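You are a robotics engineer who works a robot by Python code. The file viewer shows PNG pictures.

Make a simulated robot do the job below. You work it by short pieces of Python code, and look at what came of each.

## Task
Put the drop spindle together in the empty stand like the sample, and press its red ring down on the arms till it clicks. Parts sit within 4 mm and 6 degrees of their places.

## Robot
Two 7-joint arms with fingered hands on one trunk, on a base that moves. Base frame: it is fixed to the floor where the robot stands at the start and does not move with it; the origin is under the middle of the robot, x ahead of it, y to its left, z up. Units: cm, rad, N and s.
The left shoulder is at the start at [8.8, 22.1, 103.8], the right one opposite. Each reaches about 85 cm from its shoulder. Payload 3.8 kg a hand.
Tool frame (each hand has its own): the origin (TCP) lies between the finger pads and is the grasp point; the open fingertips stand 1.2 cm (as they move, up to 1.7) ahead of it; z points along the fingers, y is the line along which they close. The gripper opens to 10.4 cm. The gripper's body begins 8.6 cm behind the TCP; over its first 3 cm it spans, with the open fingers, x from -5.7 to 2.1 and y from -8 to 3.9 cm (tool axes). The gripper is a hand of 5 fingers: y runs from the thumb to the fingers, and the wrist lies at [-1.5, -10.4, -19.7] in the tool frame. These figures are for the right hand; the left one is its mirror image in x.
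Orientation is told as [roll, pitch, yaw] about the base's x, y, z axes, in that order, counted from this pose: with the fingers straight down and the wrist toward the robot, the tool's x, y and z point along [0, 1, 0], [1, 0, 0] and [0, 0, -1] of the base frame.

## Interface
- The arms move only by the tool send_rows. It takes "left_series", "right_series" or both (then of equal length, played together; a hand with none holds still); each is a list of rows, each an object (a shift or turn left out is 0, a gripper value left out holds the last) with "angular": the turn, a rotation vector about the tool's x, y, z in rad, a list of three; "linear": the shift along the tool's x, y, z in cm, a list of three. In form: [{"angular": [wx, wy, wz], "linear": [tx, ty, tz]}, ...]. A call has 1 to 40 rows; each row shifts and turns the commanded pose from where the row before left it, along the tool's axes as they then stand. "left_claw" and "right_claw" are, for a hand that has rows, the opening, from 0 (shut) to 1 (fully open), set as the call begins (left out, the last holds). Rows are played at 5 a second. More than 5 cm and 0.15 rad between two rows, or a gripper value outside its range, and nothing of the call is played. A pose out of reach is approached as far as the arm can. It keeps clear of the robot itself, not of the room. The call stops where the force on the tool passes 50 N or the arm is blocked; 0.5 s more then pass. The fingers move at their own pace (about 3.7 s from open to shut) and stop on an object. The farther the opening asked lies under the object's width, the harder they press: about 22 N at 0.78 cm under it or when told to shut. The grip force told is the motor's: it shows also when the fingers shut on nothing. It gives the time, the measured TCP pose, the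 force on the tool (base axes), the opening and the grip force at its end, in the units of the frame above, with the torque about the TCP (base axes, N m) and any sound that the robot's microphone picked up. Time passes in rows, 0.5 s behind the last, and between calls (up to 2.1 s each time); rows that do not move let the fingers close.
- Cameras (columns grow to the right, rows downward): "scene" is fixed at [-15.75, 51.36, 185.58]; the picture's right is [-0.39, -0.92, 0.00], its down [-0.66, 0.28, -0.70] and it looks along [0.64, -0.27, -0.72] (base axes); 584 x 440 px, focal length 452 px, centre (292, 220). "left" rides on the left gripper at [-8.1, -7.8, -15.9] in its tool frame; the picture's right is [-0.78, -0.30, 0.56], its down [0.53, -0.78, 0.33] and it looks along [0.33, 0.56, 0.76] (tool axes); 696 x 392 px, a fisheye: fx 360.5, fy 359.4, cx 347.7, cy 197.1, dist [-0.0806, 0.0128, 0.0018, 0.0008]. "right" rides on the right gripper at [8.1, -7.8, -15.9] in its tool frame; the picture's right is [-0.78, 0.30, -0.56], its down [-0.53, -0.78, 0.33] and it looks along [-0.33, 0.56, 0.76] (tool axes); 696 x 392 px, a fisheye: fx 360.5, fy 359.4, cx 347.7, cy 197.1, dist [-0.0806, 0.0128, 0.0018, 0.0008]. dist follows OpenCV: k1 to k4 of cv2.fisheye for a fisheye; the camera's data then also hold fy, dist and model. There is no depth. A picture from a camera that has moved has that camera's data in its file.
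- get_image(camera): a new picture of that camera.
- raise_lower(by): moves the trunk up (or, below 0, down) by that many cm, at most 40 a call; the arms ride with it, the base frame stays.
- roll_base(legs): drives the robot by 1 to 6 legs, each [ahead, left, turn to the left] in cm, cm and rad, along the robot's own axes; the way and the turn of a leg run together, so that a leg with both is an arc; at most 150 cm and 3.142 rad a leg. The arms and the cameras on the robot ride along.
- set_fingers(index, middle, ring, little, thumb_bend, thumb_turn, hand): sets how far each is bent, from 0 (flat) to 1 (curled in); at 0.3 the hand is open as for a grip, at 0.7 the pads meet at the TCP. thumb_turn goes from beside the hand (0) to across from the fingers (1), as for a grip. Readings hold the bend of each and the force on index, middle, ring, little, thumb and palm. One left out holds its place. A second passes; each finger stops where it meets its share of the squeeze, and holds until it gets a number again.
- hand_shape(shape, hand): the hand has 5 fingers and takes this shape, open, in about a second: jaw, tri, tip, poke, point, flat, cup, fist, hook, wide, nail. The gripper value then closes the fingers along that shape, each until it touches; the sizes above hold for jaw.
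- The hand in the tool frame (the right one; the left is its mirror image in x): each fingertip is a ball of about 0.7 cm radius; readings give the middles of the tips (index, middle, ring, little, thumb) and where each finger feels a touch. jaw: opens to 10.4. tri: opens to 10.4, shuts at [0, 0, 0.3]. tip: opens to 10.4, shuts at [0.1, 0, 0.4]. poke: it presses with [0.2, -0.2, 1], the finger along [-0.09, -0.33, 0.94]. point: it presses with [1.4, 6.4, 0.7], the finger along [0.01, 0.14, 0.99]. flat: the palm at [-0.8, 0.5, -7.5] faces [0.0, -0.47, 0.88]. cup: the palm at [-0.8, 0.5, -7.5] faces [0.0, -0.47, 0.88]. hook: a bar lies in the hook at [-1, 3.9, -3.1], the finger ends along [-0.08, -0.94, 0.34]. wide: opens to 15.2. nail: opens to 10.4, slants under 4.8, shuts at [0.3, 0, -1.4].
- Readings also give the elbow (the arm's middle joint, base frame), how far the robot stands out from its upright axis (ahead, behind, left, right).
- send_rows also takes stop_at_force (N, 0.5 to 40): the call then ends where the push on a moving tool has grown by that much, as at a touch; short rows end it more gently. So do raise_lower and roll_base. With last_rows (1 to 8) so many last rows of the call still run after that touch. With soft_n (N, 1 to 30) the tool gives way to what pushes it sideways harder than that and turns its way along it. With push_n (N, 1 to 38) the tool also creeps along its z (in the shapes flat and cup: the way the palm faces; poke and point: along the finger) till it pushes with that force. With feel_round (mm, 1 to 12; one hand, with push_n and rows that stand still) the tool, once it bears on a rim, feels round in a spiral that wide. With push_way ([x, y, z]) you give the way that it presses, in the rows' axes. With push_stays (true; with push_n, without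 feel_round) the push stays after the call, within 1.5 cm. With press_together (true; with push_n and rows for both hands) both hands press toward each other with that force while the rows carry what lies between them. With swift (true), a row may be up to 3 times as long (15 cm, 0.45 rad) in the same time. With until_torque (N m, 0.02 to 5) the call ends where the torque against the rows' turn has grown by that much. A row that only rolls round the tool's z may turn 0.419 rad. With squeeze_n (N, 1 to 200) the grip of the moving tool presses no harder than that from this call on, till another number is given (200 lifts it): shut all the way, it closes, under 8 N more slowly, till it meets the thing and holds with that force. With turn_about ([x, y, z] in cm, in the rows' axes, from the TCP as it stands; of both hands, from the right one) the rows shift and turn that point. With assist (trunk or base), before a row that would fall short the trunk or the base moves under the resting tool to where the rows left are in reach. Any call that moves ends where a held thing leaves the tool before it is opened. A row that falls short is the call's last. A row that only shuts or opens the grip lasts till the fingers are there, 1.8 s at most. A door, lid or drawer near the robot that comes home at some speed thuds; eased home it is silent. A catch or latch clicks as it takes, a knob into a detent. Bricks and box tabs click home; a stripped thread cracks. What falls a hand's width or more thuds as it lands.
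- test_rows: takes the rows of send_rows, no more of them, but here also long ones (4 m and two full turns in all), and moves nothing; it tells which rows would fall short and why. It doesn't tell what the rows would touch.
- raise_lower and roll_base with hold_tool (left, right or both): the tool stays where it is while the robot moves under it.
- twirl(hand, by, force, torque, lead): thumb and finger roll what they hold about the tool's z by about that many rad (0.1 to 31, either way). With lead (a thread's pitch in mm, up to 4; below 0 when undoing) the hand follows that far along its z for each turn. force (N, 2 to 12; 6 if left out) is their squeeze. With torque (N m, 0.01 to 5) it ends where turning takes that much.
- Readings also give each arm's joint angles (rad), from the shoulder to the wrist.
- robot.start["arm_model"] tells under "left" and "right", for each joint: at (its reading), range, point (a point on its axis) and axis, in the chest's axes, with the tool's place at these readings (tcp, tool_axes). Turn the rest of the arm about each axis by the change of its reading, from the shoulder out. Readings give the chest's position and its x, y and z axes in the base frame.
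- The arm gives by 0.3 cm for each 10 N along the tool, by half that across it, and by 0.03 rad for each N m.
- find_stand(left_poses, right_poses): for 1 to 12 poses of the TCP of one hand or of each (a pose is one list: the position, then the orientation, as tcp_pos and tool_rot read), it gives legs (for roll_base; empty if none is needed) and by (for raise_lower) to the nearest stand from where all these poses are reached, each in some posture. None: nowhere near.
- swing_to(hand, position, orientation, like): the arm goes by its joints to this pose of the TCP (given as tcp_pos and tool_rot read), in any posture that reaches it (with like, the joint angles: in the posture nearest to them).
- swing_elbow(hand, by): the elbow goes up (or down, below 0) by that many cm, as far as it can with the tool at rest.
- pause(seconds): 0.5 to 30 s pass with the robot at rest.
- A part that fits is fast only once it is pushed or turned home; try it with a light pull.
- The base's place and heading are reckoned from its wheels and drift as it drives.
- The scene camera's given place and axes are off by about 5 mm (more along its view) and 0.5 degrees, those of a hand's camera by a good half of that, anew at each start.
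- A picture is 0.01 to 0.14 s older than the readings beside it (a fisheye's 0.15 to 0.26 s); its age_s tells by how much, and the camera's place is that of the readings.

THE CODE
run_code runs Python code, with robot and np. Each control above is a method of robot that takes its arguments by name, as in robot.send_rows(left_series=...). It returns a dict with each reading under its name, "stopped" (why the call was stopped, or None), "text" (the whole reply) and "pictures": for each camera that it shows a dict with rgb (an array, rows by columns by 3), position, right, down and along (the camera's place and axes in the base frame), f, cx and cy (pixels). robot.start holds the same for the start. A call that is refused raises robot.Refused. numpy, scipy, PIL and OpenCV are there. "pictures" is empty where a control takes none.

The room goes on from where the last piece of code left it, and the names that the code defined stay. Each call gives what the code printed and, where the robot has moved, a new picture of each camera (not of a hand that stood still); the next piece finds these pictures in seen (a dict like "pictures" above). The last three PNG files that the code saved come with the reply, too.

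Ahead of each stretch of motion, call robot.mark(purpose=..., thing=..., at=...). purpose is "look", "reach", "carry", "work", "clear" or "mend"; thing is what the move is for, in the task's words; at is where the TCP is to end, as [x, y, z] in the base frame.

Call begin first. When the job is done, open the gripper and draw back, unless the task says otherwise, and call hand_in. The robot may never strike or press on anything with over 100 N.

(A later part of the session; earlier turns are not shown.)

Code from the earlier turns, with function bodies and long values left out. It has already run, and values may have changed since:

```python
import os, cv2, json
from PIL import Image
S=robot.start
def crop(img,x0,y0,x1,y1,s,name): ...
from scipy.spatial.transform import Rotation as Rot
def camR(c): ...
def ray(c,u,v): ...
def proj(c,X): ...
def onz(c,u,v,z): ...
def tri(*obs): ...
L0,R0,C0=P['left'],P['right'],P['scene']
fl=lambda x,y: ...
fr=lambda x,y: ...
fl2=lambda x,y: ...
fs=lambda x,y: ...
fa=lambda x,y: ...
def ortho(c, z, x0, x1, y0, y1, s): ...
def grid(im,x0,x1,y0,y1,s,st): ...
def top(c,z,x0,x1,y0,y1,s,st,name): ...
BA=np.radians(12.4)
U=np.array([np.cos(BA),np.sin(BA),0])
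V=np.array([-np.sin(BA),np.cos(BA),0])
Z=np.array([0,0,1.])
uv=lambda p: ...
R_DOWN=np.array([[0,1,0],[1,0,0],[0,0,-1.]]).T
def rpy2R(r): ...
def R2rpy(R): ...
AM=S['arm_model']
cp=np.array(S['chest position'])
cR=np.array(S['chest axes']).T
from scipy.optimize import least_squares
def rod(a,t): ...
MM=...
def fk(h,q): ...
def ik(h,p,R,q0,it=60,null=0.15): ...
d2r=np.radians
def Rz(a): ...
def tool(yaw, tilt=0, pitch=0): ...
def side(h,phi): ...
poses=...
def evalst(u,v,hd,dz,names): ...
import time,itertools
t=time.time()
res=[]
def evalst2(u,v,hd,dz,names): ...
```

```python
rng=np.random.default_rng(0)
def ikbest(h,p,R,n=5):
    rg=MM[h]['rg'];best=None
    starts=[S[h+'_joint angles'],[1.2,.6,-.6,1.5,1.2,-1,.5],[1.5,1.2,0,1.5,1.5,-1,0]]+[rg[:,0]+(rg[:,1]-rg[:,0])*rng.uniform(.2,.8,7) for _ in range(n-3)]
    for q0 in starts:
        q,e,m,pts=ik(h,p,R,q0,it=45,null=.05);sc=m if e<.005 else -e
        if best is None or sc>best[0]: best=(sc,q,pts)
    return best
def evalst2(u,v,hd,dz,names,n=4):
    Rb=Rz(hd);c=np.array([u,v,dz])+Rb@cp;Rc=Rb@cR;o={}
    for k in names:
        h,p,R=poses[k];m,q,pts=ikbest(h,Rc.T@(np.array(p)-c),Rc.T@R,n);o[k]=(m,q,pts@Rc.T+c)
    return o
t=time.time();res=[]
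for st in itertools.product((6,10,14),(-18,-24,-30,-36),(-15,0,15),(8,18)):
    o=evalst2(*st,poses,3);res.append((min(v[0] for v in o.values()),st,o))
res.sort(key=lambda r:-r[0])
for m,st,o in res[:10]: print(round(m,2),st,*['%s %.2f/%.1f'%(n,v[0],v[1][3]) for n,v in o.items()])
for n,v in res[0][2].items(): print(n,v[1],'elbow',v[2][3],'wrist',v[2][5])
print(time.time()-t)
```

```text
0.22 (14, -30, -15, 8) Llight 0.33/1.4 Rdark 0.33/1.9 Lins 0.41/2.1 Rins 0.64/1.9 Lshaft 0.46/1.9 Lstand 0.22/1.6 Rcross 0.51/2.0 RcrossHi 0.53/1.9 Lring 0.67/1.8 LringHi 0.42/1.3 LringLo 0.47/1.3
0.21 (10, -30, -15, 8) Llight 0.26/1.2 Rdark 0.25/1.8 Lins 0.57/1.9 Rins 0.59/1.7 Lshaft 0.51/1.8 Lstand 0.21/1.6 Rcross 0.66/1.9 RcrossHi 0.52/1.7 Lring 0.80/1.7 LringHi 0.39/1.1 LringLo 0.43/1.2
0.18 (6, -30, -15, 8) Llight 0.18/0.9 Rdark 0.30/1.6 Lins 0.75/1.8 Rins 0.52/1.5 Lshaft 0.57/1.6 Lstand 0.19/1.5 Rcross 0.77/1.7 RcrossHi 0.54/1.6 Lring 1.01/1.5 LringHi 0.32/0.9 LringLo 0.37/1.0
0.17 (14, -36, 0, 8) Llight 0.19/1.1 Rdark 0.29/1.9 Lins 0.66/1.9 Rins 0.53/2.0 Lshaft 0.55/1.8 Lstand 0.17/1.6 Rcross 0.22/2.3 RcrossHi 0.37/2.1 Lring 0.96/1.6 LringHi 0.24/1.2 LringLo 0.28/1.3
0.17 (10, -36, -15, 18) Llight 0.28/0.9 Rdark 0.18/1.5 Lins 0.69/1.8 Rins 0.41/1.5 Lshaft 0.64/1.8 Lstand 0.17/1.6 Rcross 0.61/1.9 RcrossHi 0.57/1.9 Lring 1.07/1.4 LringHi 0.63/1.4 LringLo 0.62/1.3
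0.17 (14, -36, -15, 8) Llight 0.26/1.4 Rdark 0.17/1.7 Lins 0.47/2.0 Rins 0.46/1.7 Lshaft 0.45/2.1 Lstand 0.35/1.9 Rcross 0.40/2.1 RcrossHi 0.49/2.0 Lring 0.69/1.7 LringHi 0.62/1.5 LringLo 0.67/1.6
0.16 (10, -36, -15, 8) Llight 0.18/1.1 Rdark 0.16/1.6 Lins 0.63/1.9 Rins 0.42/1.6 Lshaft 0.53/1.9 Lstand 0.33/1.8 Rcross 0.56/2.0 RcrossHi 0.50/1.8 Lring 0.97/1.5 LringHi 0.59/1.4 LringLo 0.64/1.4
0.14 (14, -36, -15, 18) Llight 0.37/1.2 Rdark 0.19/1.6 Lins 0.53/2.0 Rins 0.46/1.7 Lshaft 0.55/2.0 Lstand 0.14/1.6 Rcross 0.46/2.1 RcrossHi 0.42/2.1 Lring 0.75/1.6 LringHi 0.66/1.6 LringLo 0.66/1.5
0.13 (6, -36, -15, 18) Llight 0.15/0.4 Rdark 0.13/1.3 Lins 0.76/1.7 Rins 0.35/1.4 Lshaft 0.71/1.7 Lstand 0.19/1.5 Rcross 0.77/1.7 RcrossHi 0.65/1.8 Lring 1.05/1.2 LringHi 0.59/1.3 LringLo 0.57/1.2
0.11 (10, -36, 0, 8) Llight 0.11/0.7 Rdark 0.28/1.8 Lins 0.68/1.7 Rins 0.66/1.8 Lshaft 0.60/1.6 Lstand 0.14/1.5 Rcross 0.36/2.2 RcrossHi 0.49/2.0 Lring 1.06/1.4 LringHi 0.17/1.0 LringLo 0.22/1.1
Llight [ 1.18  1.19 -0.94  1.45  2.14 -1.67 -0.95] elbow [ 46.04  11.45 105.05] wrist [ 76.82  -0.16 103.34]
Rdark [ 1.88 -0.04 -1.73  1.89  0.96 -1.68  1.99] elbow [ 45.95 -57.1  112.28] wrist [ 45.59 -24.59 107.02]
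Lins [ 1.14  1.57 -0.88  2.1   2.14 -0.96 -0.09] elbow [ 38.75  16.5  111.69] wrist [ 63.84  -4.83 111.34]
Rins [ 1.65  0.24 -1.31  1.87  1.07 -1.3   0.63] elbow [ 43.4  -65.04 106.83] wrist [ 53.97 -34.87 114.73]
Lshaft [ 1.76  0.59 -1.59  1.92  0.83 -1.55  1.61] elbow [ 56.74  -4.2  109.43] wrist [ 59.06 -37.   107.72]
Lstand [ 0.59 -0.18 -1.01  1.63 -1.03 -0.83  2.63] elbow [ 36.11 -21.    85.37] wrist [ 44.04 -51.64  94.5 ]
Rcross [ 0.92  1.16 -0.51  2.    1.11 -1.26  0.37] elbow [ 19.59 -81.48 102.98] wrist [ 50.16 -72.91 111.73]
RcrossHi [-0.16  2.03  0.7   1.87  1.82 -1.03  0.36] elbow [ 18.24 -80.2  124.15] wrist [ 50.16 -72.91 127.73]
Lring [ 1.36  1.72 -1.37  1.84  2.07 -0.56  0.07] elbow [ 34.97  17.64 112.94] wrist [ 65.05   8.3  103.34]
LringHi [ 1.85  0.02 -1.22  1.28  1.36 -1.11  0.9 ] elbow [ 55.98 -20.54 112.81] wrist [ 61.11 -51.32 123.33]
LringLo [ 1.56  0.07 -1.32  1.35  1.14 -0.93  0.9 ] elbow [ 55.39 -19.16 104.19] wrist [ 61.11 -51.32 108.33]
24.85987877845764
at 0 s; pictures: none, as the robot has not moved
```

```python
for ph in (-50,-90,-110): poses['Lst%d'%ph]=('left',[60.6,-66.6,96],side('left',ph))
for st in [(12,-32,-12.4,0),(12,-32,-12.4,8),(12,-33,-20,0),(12,-33,-20,8),(12,-30,-25,5)]:
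    o=evalst2(*st,poses,8);print(st,*['%s %.2f/%.1f'%(n,v[0],v[1][3]) for n,v in o.items()])
    for n in o:
        if n.startswith('Lst') or n=='Llight': v=o[n];print('   ',n,v[1],'elbow',v[2][3],'wrist',v[2][5])
print('counter', [uv(onz(C0,*p,z)) for p,z in [((245,247),85.4),((274,233),85.4),((273,214),92),((273,214),94),((250,189),98),((250,189),100)]])
crop(C0['rgb'],210,170,310,260,8,'a.png')
```

```text
(12, -32, -12.4, 0) Llight 0.32/1.3 Rdark 0.35/1.8 Lins 0.57/1.9 Rins 0.64/1.7 Lshaft 0.46/1.9 Lstand 0.23/1.7 Rcross 0.54/2.0 RcrossHi 0.45/1.7 Lring 0.78/1.7 LringHi 0.34/1.1 LringLo 0.44/1.3 Lst-50 0.07/1.5 Lst-90 0.36/1.8 Lst-110 0.63/1.7
    Llight [-0.6   2.25  0.42  1.31 -0.23  1.54  1.82] elbow [ 46.24   5.61 114.11] wrist [ 76.82  -0.15 103.33]
    Lstand [ 0.78 -0.17 -1.01  1.74 -0.74 -0.97  2.45] elbow [ 38.36 -22.8   79.65] wrist [ 44.04 -51.64  94.5 ]
    Lst-50 [ 0.88 -0.33 -1.15  1.52 -1.   -1.36  2.67] elbow [ 38.46 -27.59  82.43] wrist [ 39.92 -58.2   94.5 ]
    Lst-90 [ 0.8  -0.04 -0.88  1.79 -0.17 -0.65  2.08] elbow [ 40.5  -19.15  79.58] wrist [ 50.16 -46.88  94.5 ]
    Lst-110 [ 1.94  0.27 -1.94  1.65 -0.77 -0.45 -2.26] elbow [ 54.67 -13.55 105.42] wrist [ 57.54 -44.49  94.5 ]
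(12, -32, -12.4, 8) Llight 0.27/1.3 Rdark 0.31/1.8 Lins 0.54/2.0 Rins 0.62/1.8 Lshaft 0.50/1.9 Lstand 0.31/1.6 Rcross 0.51/2.0 RcrossHi 0.58/1.9 Lring 0.81/1.7 LringHi 0.44/1.2 LringLo 0.45/1.3 Lst-50 0.11/1.4 Lst-90 0.45/1.7 Lst-110 0.60/1.5
    Llight [-0.78  2.3   0.39  1.27 -0.18  1.43  1.68] elbow [ 48.4    4.27 119.38] wrist [ 76.82  -0.15 103.33]
    Lstand [ 1.83 -0.09 -2.06  1.63 -0.14 -1.41 -2.65] elbow [ 52.36 -23.7  109.83] wrist [ 44.04 -51.63  94.5 ]
    Lst-50 [ 1.68 -0.29 -1.95  1.41 -0.05 -1.73 -2.78] elbow [ 49.01 -28.78 106.17] wrist [ 39.92 -58.2   94.5 ]
    Lst-90 [ 1.82  0.11 -2.05  1.68 -0.44 -0.97 -2.56] elbow [ 54.12 -17.9  109.66] wrist [ 50.16 -46.87  94.5 ]
    Lst-110 [ 1.03  0.2  -1.1   1.54  0.67 -0.16  1.65] elbow [ 46.43 -13.65  91.37] wrist [ 57.53 -44.49  94.5 ]
(12, -33, -20, 0) Llight 0.30/1.4 Rdark 0.17/1.7 Lins 0.50/2.0 Rins 0.42/1.6 Lshaft 0.41/2.0 Lstand 0.37/1.9 Rcross 0.64/1.9 RcrossHi 0.44/1.6 Lring 0.70/1.8 LringHi 0.61/1.3 LringLo 0.68/1.5 Lst-50 0.27/1.7 Lst-90 0.49/1.9 Lst-110 0.69/1.8
    Llight [-0.54  1.84  0.62  1.4   2.56 -1.65 -1.13] elbow [ 45.31   7.92 108.47] wrist [ 76.82  -0.16 103.34]
    Lstand [ 0.73 -0.03 -0.93  1.9  -0.74 -1.03  2.43] elbow [ 40.29 -23.15  78.4 ] wrist [ 44.04 -51.64  94.5 ]
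    Lst-50 [ 0.97 -0.13 -1.17  1.69  2.24  1.53 -0.45] elbow [ 43.67 -27.78  82.47] wrist [ 39.92 -58.2   94.51]
    Lst-90 [ 0.71  0.08 -0.76  1.95 -0.18 -0.7   2.06] elbow [ 41.38 -19.69  78.11] wrist [ 50.16 -46.88  94.5 ]
    Lst-110 [ 1.1   0.43 -1.    1.83  0.42 -0.35  2.06] elbow [ 51.24 -13.27  86.13] wrist [ 57.53 -44.49  94.5 ]
(12, -33, -20, 8) Llight 0.31/1.4 Rdark 0.18/1.7 Lins 0.47/2.0 Rins 0.44/1.6 Lshaft 0.47/2.0 Lstand 0.41/1.8 Rcross 0.60/1.9 RcrossHi 0.72/1.8 Lring 0.68/1.7 LringHi 0.64/1.4 LringLo 0.69/1.5 Lst-50 0.22/1.6 Lst-90 0.47/1.8 Lst-110 0.76/1.7
    Llight [ 1.15  1.33 -0.96  1.36  2.21 -1.7  -1.07] elbow [ 45.14   8.03 107.05] wrist [ 76.82  -0.16 103.34]
    Lstand [ 1.9   0.06 -2.12  1.79 -0.11 -1.52 -2.6 ] elbow [ 55.24 -25.86 111.67] wrist [ 44.04 -51.63  94.5 ]
    Lst-50 [ 0.65 -0.19 -1.04  1.58 -1.21 -1.26  2.78] elbow [ 36.06 -26.62  86.  ] wrist [ 39.92 -58.2   94.5 ]
    Lst-90 [ 0.54  0.06 -0.73  1.84 -0.29 -0.47  2.05] elbow [ 36.89 -18.6   84.06] wrist [ 50.16 -46.88  94.5 ]
    Lst-110 [ 0.89  0.36 -0.94  1.72  0.56 -0.22  1.71] elbow [ 47.13 -13.62  89.69] wrist [ 57.53 -44.49  94.5 ]
(12, -30, -25, 5) Llight 0.37/1.5 Rdark 0.18/1.7 Lins 0.40/2.1 Rins 0.40/1.6 Lshaft 0.42/2.0 Lstand 0.39/1.8 Rcross 0.72/1.8 RcrossHi 0.52/1.6 Lring 0.64/1.8 LringHi 0.66/1.4 LringLo 0.73/1.5 Lst-50 0.20/1.6 Lst-90 0.46/1.9 Lst-110 0.75/1.8
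    Llight [ 1.16  1.49 -0.99  1.49  2.32 -1.64 -1.02] elbow [ 45.88  10.52 107.  ] wrist [ 76.82  -0.16 103.34]
    Lstand [ 0.66 -0.01 -0.91  1.81 -0.89 -0.97  2.57] elbow [ 39.68 -21.32  82.39] wrist [ 44.04 -51.64  94.5 ]
    Lst-50 [ 0.74 -0.2  -1.01  1.58 -1.17 -1.35  2.73] elbow [ 38.47 -26.94  84.24] wrist [ 39.92 -58.2   94.5 ]
    Lst-90 [ 0.59  0.06 -0.7   1.87 -0.32 -0.57  2.09] elbow [ 39.43 -18.51  81.64] wrist [ 50.16 -46.88  94.5 ]
    Lst-110 [ 0.87  0.35 -0.83  1.76  0.48 -0.32  1.77] elbow [ 48.41 -13.89  86.46] wrist [ 57.53 -44.49  94.5 ]
counter [array([74.  , 15.12, 85.4 ]), array([73.74,  5.15, 85.4 ]), array([75.03,  4.42, 92.  ]), array([73.33,  5.47, 94.  ]), array([82.27,  7.37, 98.  ]), array([ 80.29,   8.43, 100.  ])]
at 0 s; pictures: a.png
```

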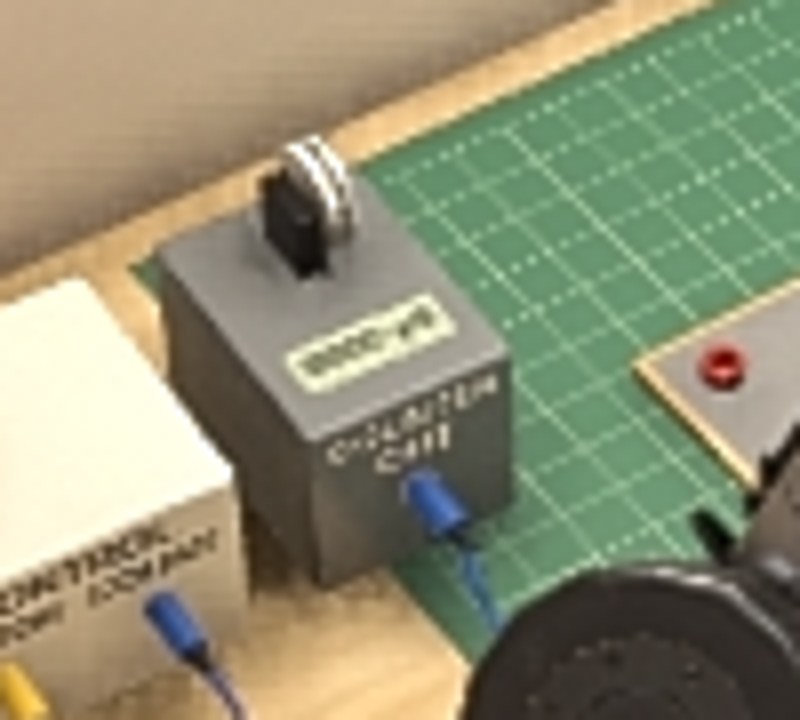

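```python
LOG=[]
def show(r,hs=('left','right')):
    global last
    last=r
    print('t',r['time_s'],'stopped',r['stopped'])
    for h in hs:
        print(h,*['%s=%s'%(k[len(h)+1:],v) for k,v in r.items() if k.startswith(h+'_')])
    print(*['%s=%s'%(k,v) for k,v in r.items() if not k.startswith(('left_','right_')) and k not in('text','pictures','stopped','time_s','arm_model')])
robot.mark(purpose='reach',thing='spindle shaft',at=[66.2,-27.4,116])
r=robot.roll_base(legs=[[18.6,-29,0]]);show(r)
r=robot.raise_lower(by=10,hold_tool='both');show(r)
```

```text
t 2.9 stopped None
left tcp_pos=[66.31, -28.28, 116.03] tool_rot=[-0.001, 0.0, -0.004] contact_force=[-0.1, 0.0, 0.0] ft_torque=[-0.01, -0.01, -0.02] grip_width=10.39 finger_force=0.0 shape=jaw bend=[0.3, 0.3, 0.3, 0.3, 0.3, 0.97] finger forces=[0.1, 0.0, 0.1, 0.0, 0.0, 0.0] fingertips=[[-0.51, 5.79, 0.32], [1.07, 5.9, 0.38], [2.72, 5.96, 0.01], [4.29, 5.62, -1.87], [0.08, -5.85, 0.25]] joint angles=[2.269, 0.353, -1.056, 1.637, 1.368, -2.011, 1.183] elbow=[52.8, -0.21, 116.84]
right tcp_pos=[60.43, -66.06, 110.96] tool_rot=[0.0, 0.0, -0.004] contact_force=[0.2, -0.3, -0.8] ft_torque=[-0.01, 0.0, -0.04] grip_width=10.36 finger_force=0.2 shape=jaw bend=[0.3, 0.3, 0.3, 0.3, 0.3, 0.97] finger forces=[0.0, 0.1, 0.0, 0.0, 0.0, 0.1] fingertips=[[0.59, 5.81, 0.25], [-1.11, 5.92, 0.42], [-2.79, 5.89, -0.04], [-4.31, 5.68, -1.83], [0.07, -5.87, 0.23]] joint angles=[0.857, 1.904, 0.129, 2.007, 1.899, -1.484, 0.456] elbow=[24.48, -79.21, 113.65]
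trunk travel left (down, up)=[-13.0, 32.6] robot x, y, heading=[18.82, -29.75, -0.008] stands out=[55.2, 35.5, 37.2, 57.0] chest position=[23.78, -29.92, 104.83] chest axes=[[0.9617, -0.0032, -0.2742], [0.0032, 1.0, -0.0003], [0.2742, -0.0006, 0.9617]]
t 5.1 stopped None
left tcp_pos=[66.34, -28.36, 115.91] tool_rot=[-0.001, 0.002, -0.004] contact_force=[0.3, 0.7, 0.8] ft_torque=[0.03, 0.02, -0.01] grip_width=10.39 finger_force=0.1 shape=jaw bend=[0.3, 0.3, 0.3, 0.3, 0.3, 0.97] finger forces=[0.0, 0.0, 0.0, 0.0, 0.1, 0.0] fingertips=[[-0.51, 5.79, 0.32], [1.07, 5.9, 0.38], [2.72, 5.96, 0.01], [4.29, 5.62, -1.87], [0.08, -5.85, 0.25]] joint angles=[1.953, 0.466, -1.218, 1.822, 1.258, -1.808, 1.255] elbow=[50.11, 3.12, 122.62]
right tcp_pos=[60.47, -66.26, 110.79] tool_rot=[0.0, 0.001, -0.004] contact_force=[-0.1, -1.1, 0.2] ft_torque=[0.01, -0.02, 0.0] grip_width=10.36 finger_force=0.0 shape=jaw bend=[0.3, 0.3, 0.3, 0.3, 0.3, 0.97] finger forces=[0.0, 0.0, 0.1, 0.0, 0.1, 0.0] fingertips=[[0.59, 5.81, 0.25], [-1.11, 5.92, 0.42], [-2.79, 5.89, -0.04], [-4.31, 5.68, -1.83], [0.07, -5.87, 0.23]] joint angles=[0.904, 1.822, -0.347, 2.164, 1.66, -1.25, 0.522] elbow=[21.19, -80.51, 121.33]
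trunk travel left (down, up)=[-23.0, 22.6] robot x, y, heading=[18.82, -29.75, -0.008] stands out=[55.3, 35.5, 39.6, 58.0] chest position=[19.77, -29.92, 115.65] chest axes=[[0.9905, -0.0032, -0.1375], [0.0032, 1.0, 0.0002], [0.1375, -0.0006, 0.9905]]
at 5 s; pictures: scene, right, left
```

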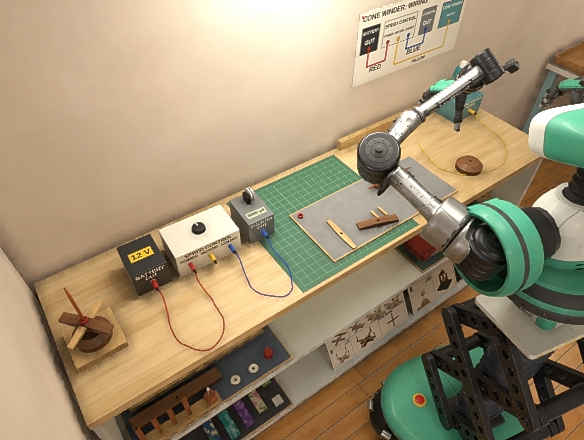

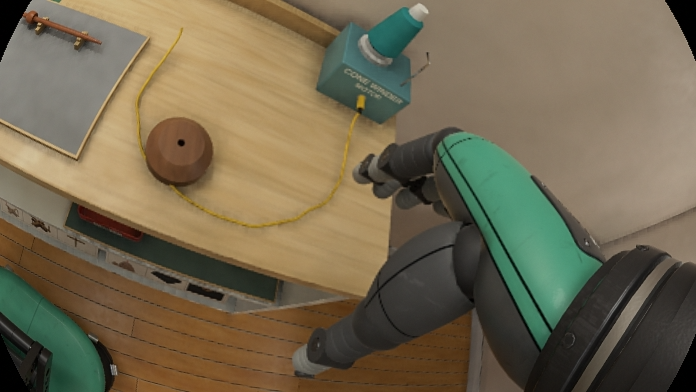

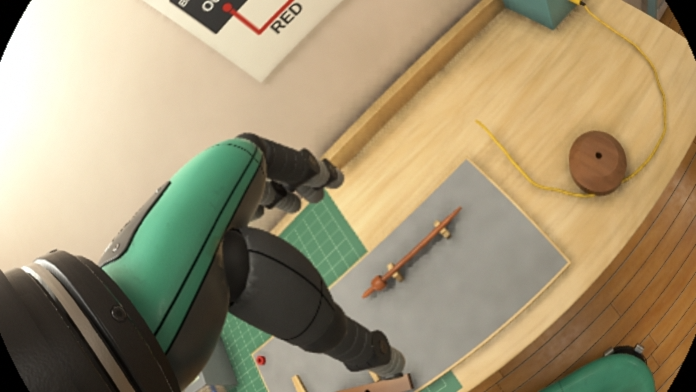

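```python
def grab(cam,n=4):
    ps=[robot.get_image(camera=cam) for _ in range(n)]
    ps=[p['pictures'][cam] for p in ps]
    c=dict(ps[-1]);c['rgb']=np.clip(np.mean([p['rgb'].astype(float) for p in ps],0)+.5,0,255).astype(np.uint8);return c
def zoom(c,u,v,hw,s,gam=1.0,hh=None,pts=None):
    hh=hh or hw;x0=int(round(u))-hw;y0=int(round(v))-hh
    M=np.array([[s,0,-x0*s+(s-1)/2],[0,s,-y0*s+(s-1)/2]],float)
    im=cv2.warpAffine(c['rgb'],M,(2*hw*s,2*hh*s),flags=cv2.INTER_CUBIC)
    im=(255*(im/255.)**gam).astype(np.uint8)
    st=5 if s>=10 else (10 if s>=5 else 20)
    for x in range(x0,x0+2*hw):
        if x%st==0:
            X=int((x-x0)*s+(s-1)/2);cv2.line(im,(X,0),(X,6),(0,255,255),1);cv2.putText(im,str(x),(X-12,18),0,.38,(0,255,255),1)
    for y in range(y0,y0+2*hh):
        if y%st==0:
            Y=int((y-y0)*s+(s-1)/2);cv2.line(im,(0,Y),(6,Y),(0,255,255),1);cv2.putText(im,str(y),(8,Y+4),0,.38,(0,255,255),1)
    if pts is not None:
        for p in proj(c,pts): cv2.circle(im,(int(round((p[0]-x0)*s+(s-1)/2)),int(round((p[1]-y0)*s+(s-1)/2))),1,(0,255,0),-1)
    return im
def save(name,*ims,cols=3):
    rows=[]
    for i in range(0,len(ims),cols):
        g=ims[i:i+cols];H=max(a.shape[0] for a in g);rows.append(np.concatenate([np.pad(a,((0,H-a.shape[0]),(0,0),(0,0))) for a in g],1))
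    W=max(a.shape[1] for a in rows);Image.fromarray(np.concatenate([np.pad(a,((0,0),(0,W-a.shape[1]),(0,0))) for a in rows],0)).save(name)
x=robot.get_image(camera='left');print(x.keys(),x.get('time_s'))
L1,R1,C1=grab('left'),grab('right'),grab('scene');st1=last
save('a.png',zoom(L1,598,160,40,6),zoom(R1,180,150,40,6),zoom(C1,468,165,20,12))
save('b.png',zoom(L1,412,252,60,8))
save('c.png',zoom(R1,62,32,50,10,hh=30))
```

```text
dict_keys(['stopped', 'text', 'taken', 'pictures']) None
at 5 s; pictures: a.png, b.png, c.png
```

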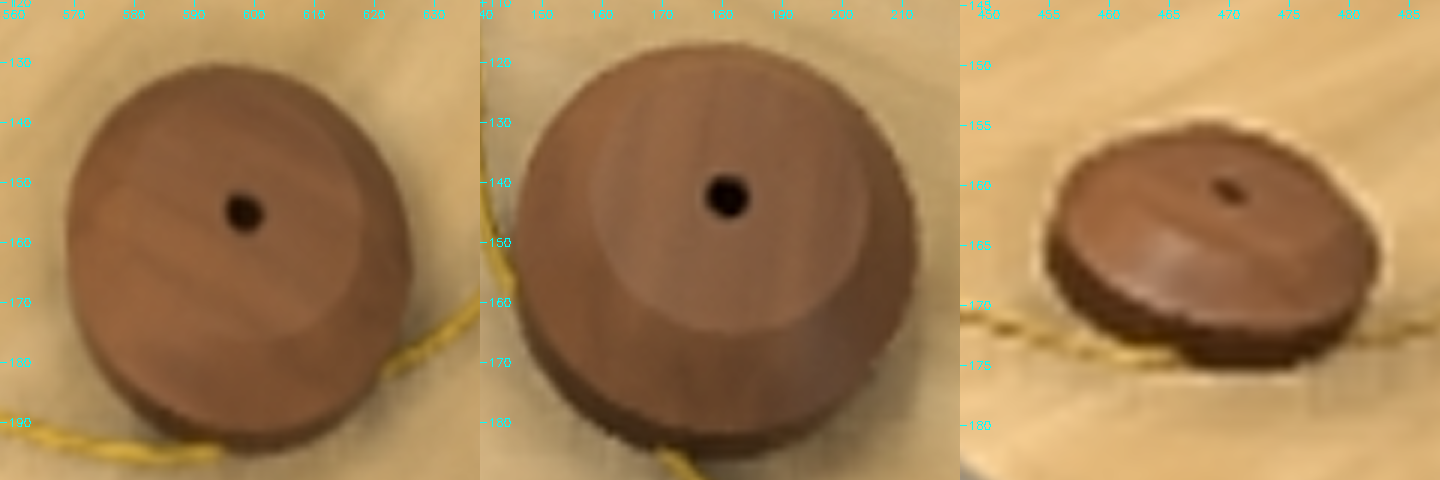

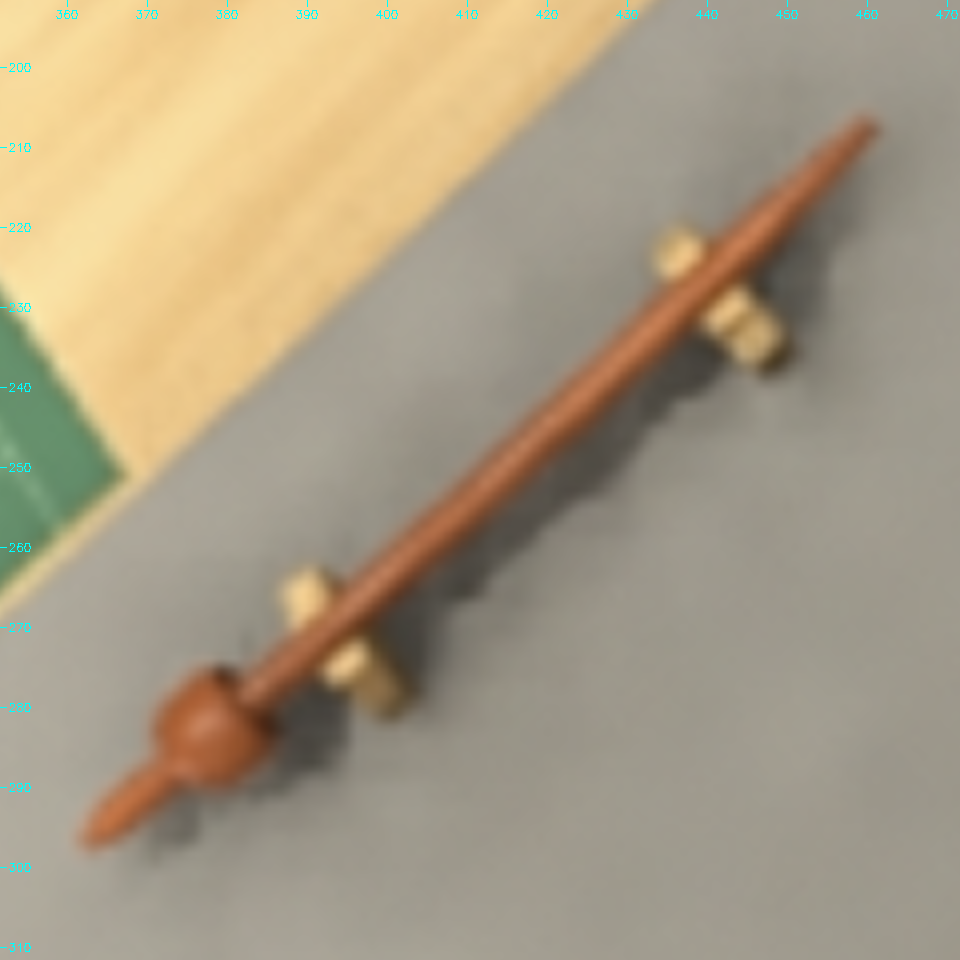

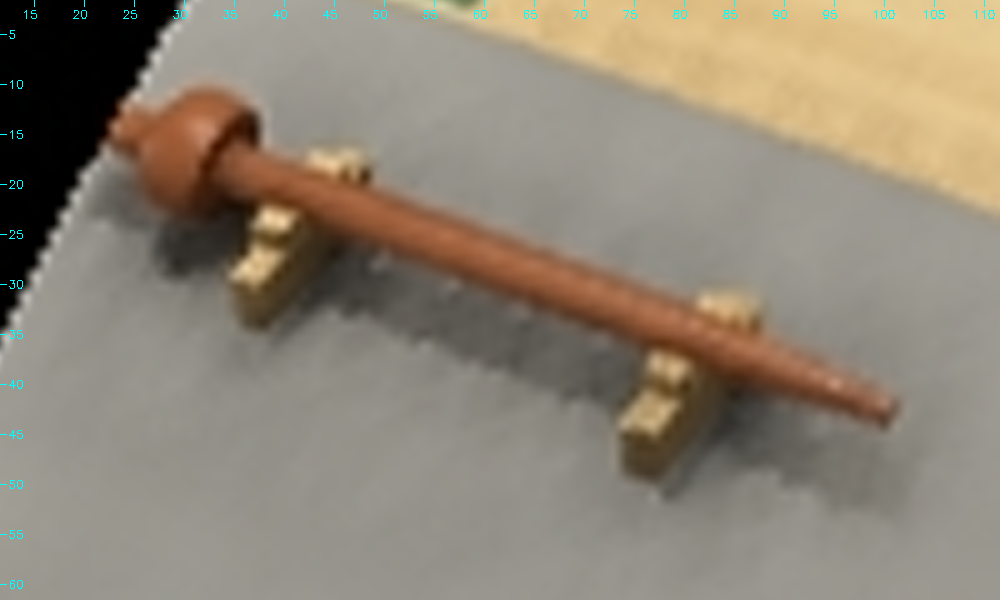

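```python
def blob(c,u,v,r,ch=0):
    # centroid of a dark blob
    x0,y0=int(round(u)),int(round(v));a=c['rgb'][y0-r:y0+r+1,x0-r:x0+r+1,ch].astype(float)
    yy,xx=np.mgrid[-r:r+1,-r:r+1];rr=np.hypot(xx+x0-u,yy+y0-v);bg=np.median(a[(rr>r-1.2)&(rr<r+.3)]);lo=a[rr<r].min()
    w=np.clip(((bg-a)/(bg-lo)-.2)/.6,0,1)*(rr<r);return x0+(w*xx).sum()/w.sum(),y0+(w*yy).sum()/w.sum(),w.sum()
a=blob(L1,598.2,155.3,7);b=blob(R1,180.7,142.4,7);print(a,b)
H,e=tri((L1,*a[:2]),(R1,*b[:2]));print('hole',H,e)
def area_d(c,bl,z):
    p=onz(c,bl[0],bl[1],z);A=np.linalg.norm(np.cross(onz(c,bl[0]+1,bl[1],z)-p,onz(c,bl[0],bl[1]+1,z)-p));return 2*np.sqrt(A*bl[2]/np.pi)
print('hole dia',area_d(L1,a,H[2]),area_d(R1,b,H[2]))
print('tip',*tri((L1,460.3,206.8),(R1,100.6,42.6)))
print('bead top',*tri((L1,382.3,279.3),(R1,34.6,17.5)))
for z in (87.6,87.9,88.2):print('foot',onz(L1,362,297,z),'tip',onz(L1,460.3,206.8,z))
save('a.png',zoom(L1,570,262,12,16),zoom(R1,78,158,12,16),zoom(L1,468,159,12,16),zoom(R1,151,37,12,16),zoom(L1,478,122,12,16),zoom(R1,181,29,12,16),cols=4)
save('b.png',zoom(L1,315,185,45,6,.7),zoom(L1,385,360,45,6,.7),zoom(R1,385,180,45,6,.7),zoom(R1,315,355,45,6,.7),cols=2)
```

```text
(np.float64(598.1733732402173), np.float64(155.06152311273695), np.float64(28.91346153846154)) (np.float64(180.78604127579737), np.float64(142.36667917448406), np.float64(36.407103825136616))
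hole [ 73.19 -52.11  88.39] [0.23, 0.23]
hole dia 0.8899703700195316 0.9078491956194248
tip [ 78.71 -31.98  87.99] [0.25, 0.25]
bead top [ 75.37 -17.73  88.31] [0.26, 0.26]
foot [ 74.48 -13.39  87.6 ] tip [ 78.63 -31.86  87.6 ]
foot [ 74.37 -13.54  87.9 ] tip [ 78.49 -31.89  87.9 ]
foot [ 74.26 -13.7   88.2 ] tip [ 78.35 -31.93  88.2 ]
at 5 s; pictures: a.png, b.png
```

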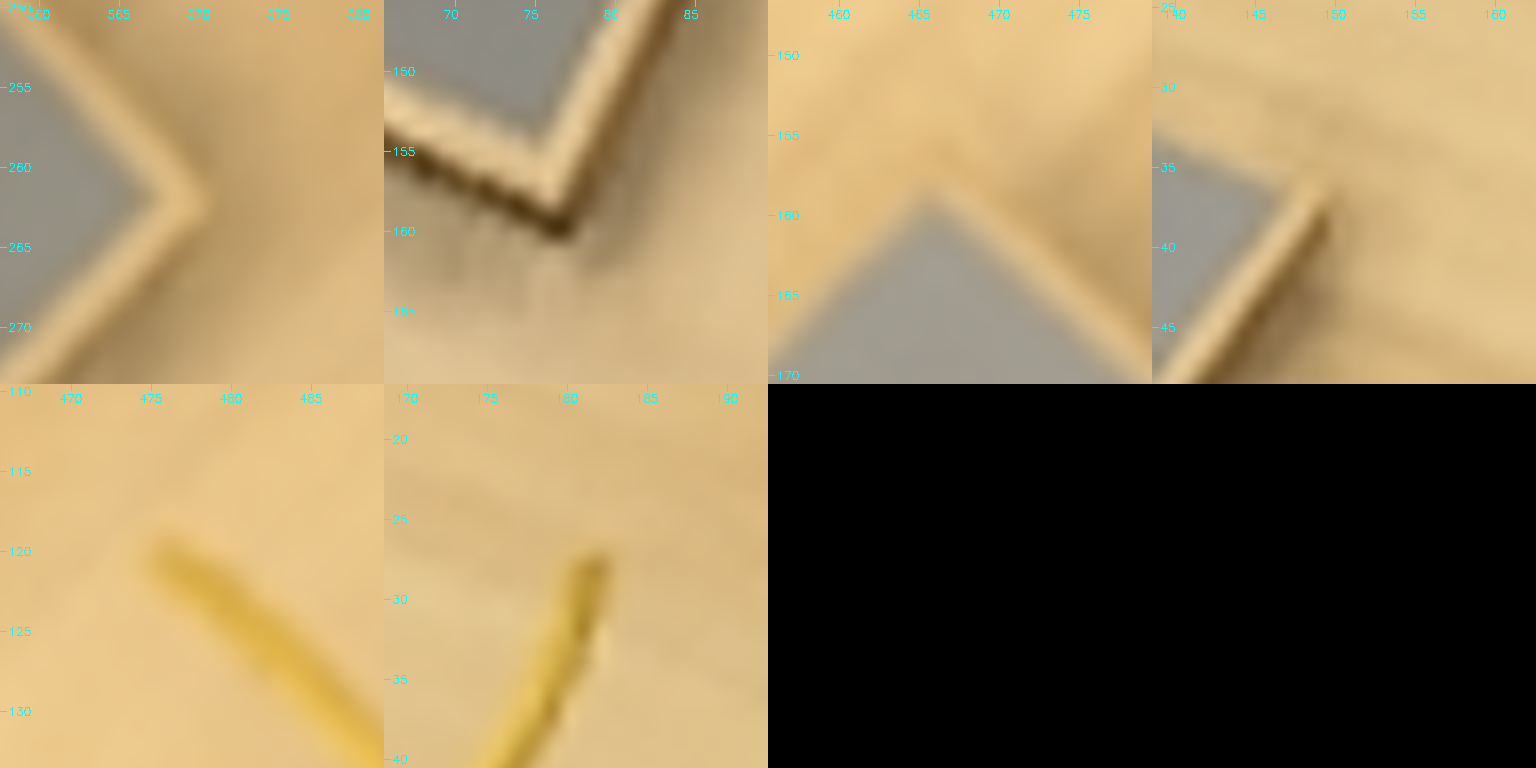

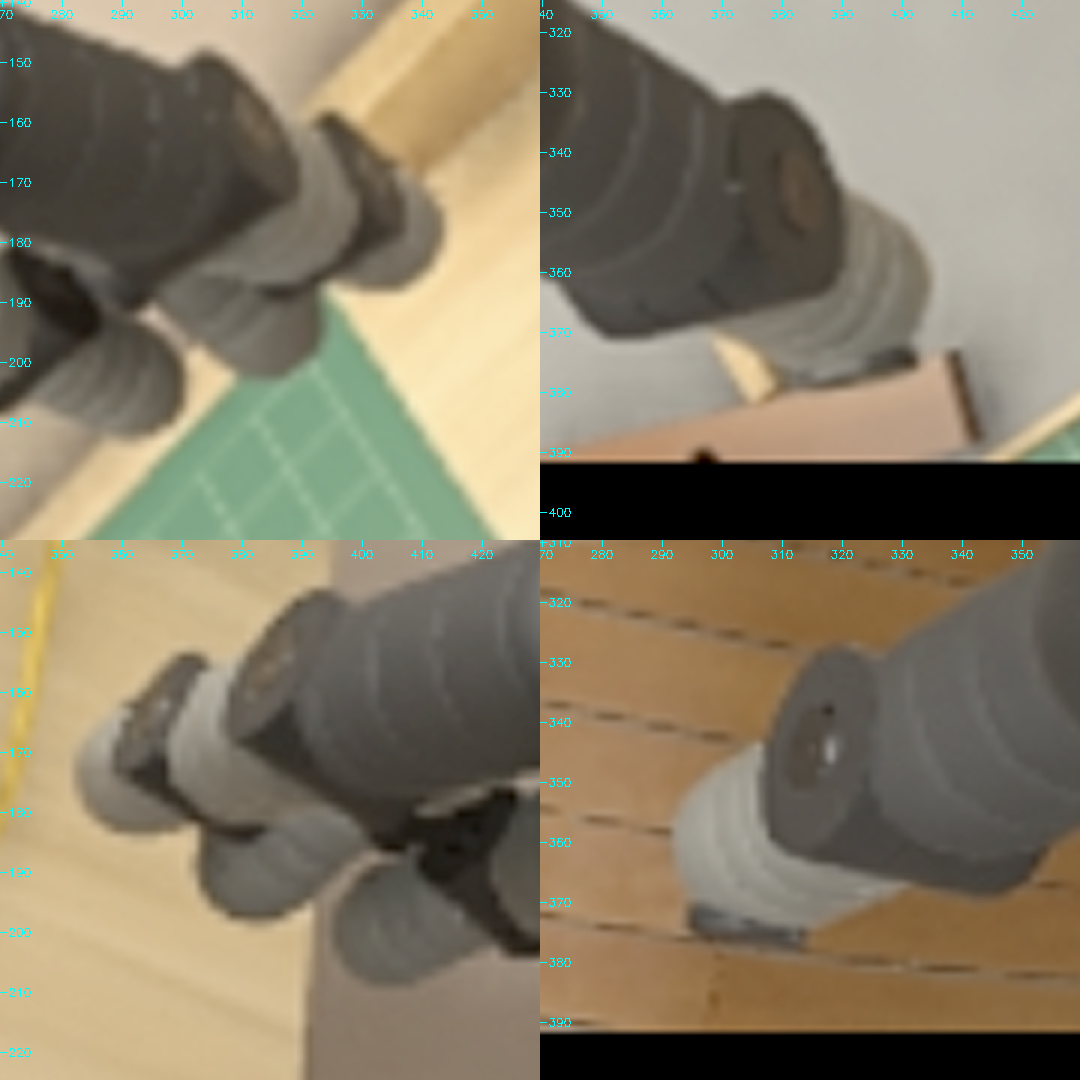

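```python
from scipy.sparse import lil_matrix
def pose(r,h): return np.array(r[h+'_tcp_pos'],float),rpy2R(r[h+'_tool_rot'])
PIC={};OBS=[];TOBS=[]   # PIC name -> (cam, raw pic, stand id, readings)
def addpic(n,cam,c,stand,rd): PIC[n]=(cam,c,stand,rd)
addpic('L0','left',L0,0,S);addpic('R0','right',R0,0,S);addpic('C0','scene',C0,2,S);addpic('L1','left',L1,1,st1);addpic('R1','right',R1,1,st1)
def ob(pt,pic,uv_,s=.5): OBS.append((pt,pic,np.array(uv_[:2],float),s))
def tob(pic,X,uv_,s=1.): TOBS.append((np.array(X,float),pic,np.array(uv_[:2],float),s))
for h,pic,px in [('left','L1',{0:(333.5,178.3),1:(313.5,193),2:(291,203),4:(389.5,361.5)}),('right','R1',{0:(362.3,173.3),1:(382.2,188),2:(404.8,199),4:(307.3,358.8)})]:
    p,R=pose(st1,h)
    for i,q in px.items():
        X=p+R@st1[h+'_fingertips'][i];tob(pic,X,q,1.0);print(h,i,proj(PIC[pic][1],X)[0]-q)
ob('hole','L1',a,.3);ob('hole','R1',b,.3);ob('hole','C0',(470,160.4),.4)
ob('m_nr','L1',(566.6,262.1));ob('m_nr','R1',(74.8,154.7));ob('m_fr','L1',(465.8,158.7));ob('m_fr','R1',(146.4,37.1))
ob('cable','L1',(475.6,120.2),.7);ob('cable','R1',(181.5,28),.7)
ob('tip','L1',(460.3,206.8));ob('tip','R1',(100.6,42.6));ob('tip','L0',fl2(467,134),.7);ob('tip','R0',fr(1168,305),.7)
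ob('foot','L1',(362,297),.7);ob('foot','L0',fl2(131,480),.7);ob('foot','R0',fr(762,113),.7)
ob('lh','L0',blob(L0,*fl(443,618),4),.4);ob('lh','R0',blob(R0,*fr(256,119),4),.4);ob('lh','C0',fs(306,516))
ob('dh','L0',blob(L0,*fl(797,379),5),.3);ob('dh','R0',blob(R0,*fr(457,248),5),.3);ob('dh','C0',fs(490,450));ob('dh','L1',(367.3,392.7),1)
save('a.png',zoom(L0,631,60,10,16),zoom(R0,318,172,10,16),zoom(C0,456,190,10,16),zoom(L0,537,7,10,16),zoom(R0,339,75,10,16),zoom(L0,417,292,10,16),zoom(R0,29,49,10,16),zoom(C0,335,260,10,16),zoom(L0,346,194,10,16),zoom(L1,253,355,12,13),zoom(C0,291,216,10,16),zoom(L0,359,193,10,16),cols=4)
```

```text
left 0 [ 1.08 -1.67]
left 1 [ 2.48 -3.72]
left 2 [ 2.7  -2.75]
left 4 [ 0.99 -2.19]
right 0 [-2.    5.42]
right 1 [-2.89  4.9 ]
right 2 [-2.32  5.62]
right 4 [-4.95  3.22]
at 5 s; pictures: a.png
```

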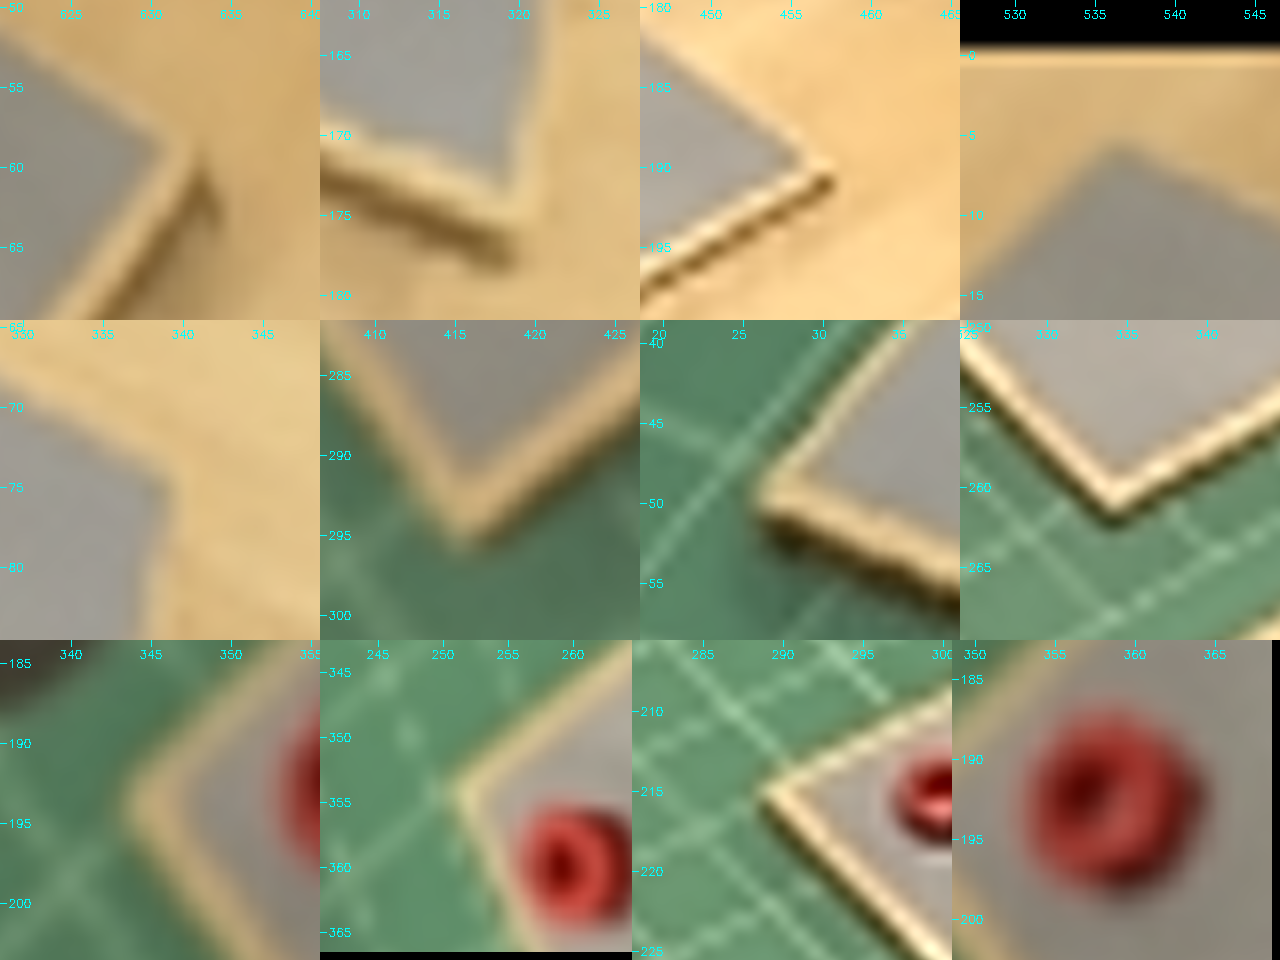

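```python
ob('m_nr','L0',(630.8,59.1));ob('m_nr','R0',(318.7,172.9));ob('m_nr','C0',(455.2,189.5))
ob('m_fr','L0',(536.4,5.6));ob('m_fr','R0',(339.3,74.9))
ob('m_nl','L0',(416.1,290.6));ob('m_nl','R0',(29.2,48));ob('m_nl','C0',(334.6,258.6))
ob('m_fl','L0',(346.9,193.8));ob('m_fl','L1',(253,354.6));ob('m_fl','C0',(291.3,215.3))
PLANES=[['m_nr','m_fr','m_nl','m_fl']];ZFIX=[]
CAL={}
def corr(cam,c,stand=1,cal=None,dp=None):
    cal=cal or CAL;e=cal[cam];R=camR(c);u_,_,vt=np.linalg.svd(R);R=u_@vt
    p=np.array(c['position'],float)+R@e[:3];R=R@Rot.from_rotvec(e[3:]).as_matrix()
    if dp is not None: p=p+dp[:3];R=Rot.from_rotvec(dp[3:]).as_matrix()@R
    if stand==0:
        B=Rot.from_rotvec(cal['b'][3:]).as_matrix();p=B@p+cal['b'][:3];R=B@R
    d=dict(c);d.update(position=p,right=R[:,0],down=R[:,1],along=R[:,2]);return d
PT={}
def BAd(verbose=True):
    global CAL,DP
    pn=sorted({o[0] for o in OBS if sum(q[0]==o[0] for q in OBS)>1});pics=list(PIC)
    X0=np.array([tri(*[(PIC[o[1]][1],*o[2]) for o in OBS if o[0]==n])[0] for n in pn])
    sg=np.r_[[.2]*3,[.0035]*3,[.2]*3,[.0035]*3,[.4,.4,.8],[.006]*3,[.3,.3,.02,.001,.001,.004],np.tile([.025]*3+[.0006]*3,len(pics))]
    def un(x):
        y=x[:len(sg)]*sg;return dict(left=y[:6],right=y[6:12],scene=y[12:18],b=y[18:24]),dict(zip(pics,y[24:].reshape(-1,6))),dict(zip(pn,x[len(sg):].reshape(-1,3)))
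    def f(x,lab=None):
        cal,dp,X=un(x);r=[]
        for n in pics:
            c=corr(PIC[n][0],PIC[n][1],PIC[n][2],cal,dp[n]);os_=[(X[o[0]],o[2],o[3],o[0]) for o in OBS if o[1]==n and o[0] in X]+[(o[0],o[2],o[3],'tool') for o in TOBS if o[1]==n]
            if os_:
                e=proj(c,[o[0] for o in os_])-np.array([o[1] for o in os_]);r.append((e/np.array([o[2] for o in os_])[:,None]).ravel())
                if lab is not None: lab+=[(n,o[3],q) for o,q in zip(os_,e) if np.linalg.norm(q)>1.8*o[2]]
        for pl in PLANES: z=np.array([X[n][2] for n in pl]);r.append((z-z.mean())/.03)
        for n,z,s in ZFIX: r.append([(X[n][2]-z)/s])
        return np.concatenate(r+[x[:len(sg)]])
    s=least_squares(f,np.r_[np.zeros(len(sg)),X0.ravel()],loss='soft_l1',f_scale=2);CAL,DP,X=un(s.x);PT.update(X);lab=[];f(s.x,lab)
    sd=np.sqrt(np.diag(np.linalg.inv(s.jac.T@s.jac)))[len(sg):].reshape(-1,3)
    if verbose:
        print('cost',s.cost,'outliers',lab)
        for k,v in CAL.items():print(k,v[:3],np.degrees(v[3:]))
        for n,e in zip(pn,sd):print(n,X[n],e)
def cc(n): return corr(PIC[n][0],PIC[n][1],PIC[n][2],None,DP.get(n))
BAd()
```

```text
cost 16.28263376222607 outliers []
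left [ 0.07 -0.08  0.03] [0.13 0.09 0.04]
right [-0.23  0.22  0.09] [-0.17  0.2   0.07]
scene [ 0.05  0.19 -0.37] [-0.24  0.08 -0.15]
b [ 0.28 -0.18  0.  ] [-0.   -0.02  0.12]
cable [ 88.19 -40.75  88.83] [0.3  0.11 0.37]
dh [61.07 -9.1  87.59] [0.13 0.16 0.23]
foot [ 74.72 -13.53  87.37] [0.19 0.17 0.28]
hole [ 73.16 -52.32  88.15] [0.13 0.07 0.24]
lh [61.34  3.06 86.57] [0.16 0.21 0.26]
m_fl [74.39 13.48 85.77] [0.18 0.27 0.22]
m_fr [ 85.6  -36.29  85.77] [0.18 0.1  0.22]
m_nl [53.69  8.9  85.78] [0.15 0.23 0.22]
m_nr [ 64.61 -40.88  85.77] [0.1  0.08 0.22]
tip [ 78.86 -32.08  87.48] [0.17 0.1  0.25]
at 5 s; pictures: none, as the robot has not moved
```

```python
from scipy.spatial.transform import Slerp
from scipy.ndimage import gaussian_filter1d
def dense(wps,vmax,wmax,blend=.06):
    Ps=np.array([w[0] for w in wps],float);Rs=Rot.from_matrix([w[1] for w in wps])
    L=[max(np.linalg.norm(Ps[i+1]-Ps[i])/vmax,(Rs[i].inv()*Rs[i+1]).magnitude()/wmax,1e-4) for i in range(len(wps)-1)]
    s=np.r_[0,np.cumsum(L)];t=np.linspace(0,s[-1],401);Pd=np.stack([np.interp(t,s,Ps[:,k]) for k in range(3)],1)
    if len(wps)>2 and blend:
        ext=np.r_[2*Pd[0]-Pd[:0:-1],Pd,2*Pd[-1]-Pd[-2::-1]];Pd=gaussian_filter1d(ext,400*blend,axis=0)[400:801]
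    return t,Pd,Slerp(s,Rs)
def nrows(wps,vmax=3.5,wmax=.12): return max(2,int(np.ceil(dense(wps,vmax,wmax)[0][-1]+1.5)))
def mkrows(wps,n=None,vmax=3.5,wmax=.12,blend=.06,ease=True):
    t,Pd,sl=dense(wps,vmax,wmax,blend);n=n or nrows(wps,vmax,wmax)
    w=np.minimum(1,np.minimum(np.arange(n)+.8,np.arange(n)[::-1]+.8)/2.2) if ease else np.ones(n)
    s=np.clip(np.r_[0,np.cumsum(w)]/w.sum()*t[-1],0,t[-1]*(1-1e-12))
    Ps=np.stack([np.interp(s,t,Pd[:,k]) for k in range(3)],1);Rs=sl(s).as_matrix()
    return [dict(linear=[float(a) for a in Rs[i].T@(Ps[i+1]-Ps[i])],angular=[float(a) for a in Rot.from_matrix(Rs[i].T@Rs[i+1]).as_rotvec()]) for i in range(n)]
STILL=dict(linear=[0,0,0],angular=[0,0,0])
def plan(left=None,right=None,n=None,hold=0,**kw):
    W={h:[pose(last,h)]+w for h,w in(('left',left),('right',right)) if w is not None}
    n=n or max(nrows(w,kw.get('vmax',3.5),kw.get('wmax',.12)) for w in W.values())
    return {h+'_series':mkrows(w,n,**kw)+[STILL]*hold for h,w in W.items()}
def test(a): print(robot.test_rows(**a)['text'])
def send(a,**kw):
    r=robot.send_rows(**a,**kw);show(r,[h for h in('left','right') if h+'_series' in a]);LOG.append(r);return r
sd=PT['tip']-PT['foot'];SL=np.linalg.norm(sd);sd/=SL;yawS=np.degrees(np.arctan2(sd[1],sd[0]))+90;print(SL,sd,yawS)
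G=PT['foot']+sd*10.6
a=plan(left=[(G+[0,0,5],tool(yawS))]);test(a)
a2=plan(left=[(G,tool(yawS)),(G+[0,0,7],tool(yawS)),(PT['hole']+[0,0,14],side('left',yawS-90)),(PT['hole']+[0,0,8],side('left',yawS-90))]);print(len(a2['left_series']));test(a2)
robot.mark(purpose='reach',thing='spindle shaft',at=[float(x) for x in G])
show(robot.hand_shape(shape='tri',hand='left'),['left'])
r=send(plan(left=[(G+[0,0,5],tool(yawS))]),left_claw=.3)
```

```text
19.007318427996637 [ 0.22 -0.98  0.01] 12.569146688016332
every row is in reach
left fingertips at the last pose, as now bent (base frame): [[82.8, -23.2, 92.3], [82.5, -21.5, 92.2], [82.2, -19.8, 92.6], [81.6, -18.4, 94.5], [71.2, -25.1, 92.4]]
28
every row is in reach
left fingertips at the last pose, as now bent (base frame): [[78.8, -51.3, 97.0], [78.9, -51.4, 95.3], [78.9, -51.0, 93.6], [78.2, -49.2, 92.1], [67.3, -53.8, 96.4]]
t 6.0 stopped None
left tcp_pos=[66.3, -28.4, 116.14] tool_rot=[-0.001, 0.0, -0.004] contact_force=[-0.3, 0.3, -0.5] ft_torque=[-0.02, -0.02, -0.06] grip_width=10.23 finger_force=0.0 shape=tri bend=[0.31, 0.3, 0.92, 0.92, 0.3, 0.97] finger forces=[0.0, 0.0, 0.0, 0.1, 0.0, 0.0] fingertips=[[-0.84, 5.75, 0.31], [0.89, 5.91, 0.35], [2.56, -0.65, -5.09], [3.69, -0.9, -5.52], [0.08, -5.85, 0.25]] joint angles=[1.955, 0.466, -1.218, 1.822, 1.258, -1.81, 1.255] elbow=[49.82, 2.74, 122.52]
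trunk travel left (down, up)=[-23.0, 22.6] robot x, y, heading=[18.81, -29.74, -0.008] stands out=[55.2, 35.5, 39.6, 57.9] chest position=[19.72, -29.91, 115.66] chest axes=[[0.9906, -0.0032, -0.137], [0.0033, 1.0, 0.0001], [0.137, -0.0005, 0.9906]]
t 8.5 stopped None
left tcp_pos=[77.07, -23.59, 92.34] tool_rot=[0.006, -0.001, 0.217] contact_force=[0.8, -0.1, -0.3] ft_torque=[-0.02, -0.02, -0.01] grip_width=2.99 finger_force=0.1 shape=tri bend=[0.58, 0.58, 0.95, 0.96, 0.59, 1.0] finger forces=[0.0, 0.0, 0.0, 0.1, 0.1, 0.0] fingertips=[[-0.9, 2.13, 0.41], [0.86, 2.26, 0.46], [2.49, -0.71, -5.49], [3.56, -0.73, -6.18], [0.04, -2.29, 0.35]] joint angles=[1.59, 0.522, -1.518, 1.665, 0.834, -1.454, 1.396] elbow=[50.56, 3.91, 112.3]
left joints allow a turn about the tool's z of=[2.443, -1.745] trunk travel left (down, up)=[-23.0, 22.6] robot x, y, heading=[18.81, -29.74, -0.008] stands out=[64.2, 35.5, 40.5, 58.0] chest position=[19.5, -29.83, 115.74] chest axes=[[0.9908, -0.0032, -0.1352], [0.0032, 1.0, 0.0001], [0.1352, -0.0005, 0.9908]]
at 9 s; pictures: scene, left
```

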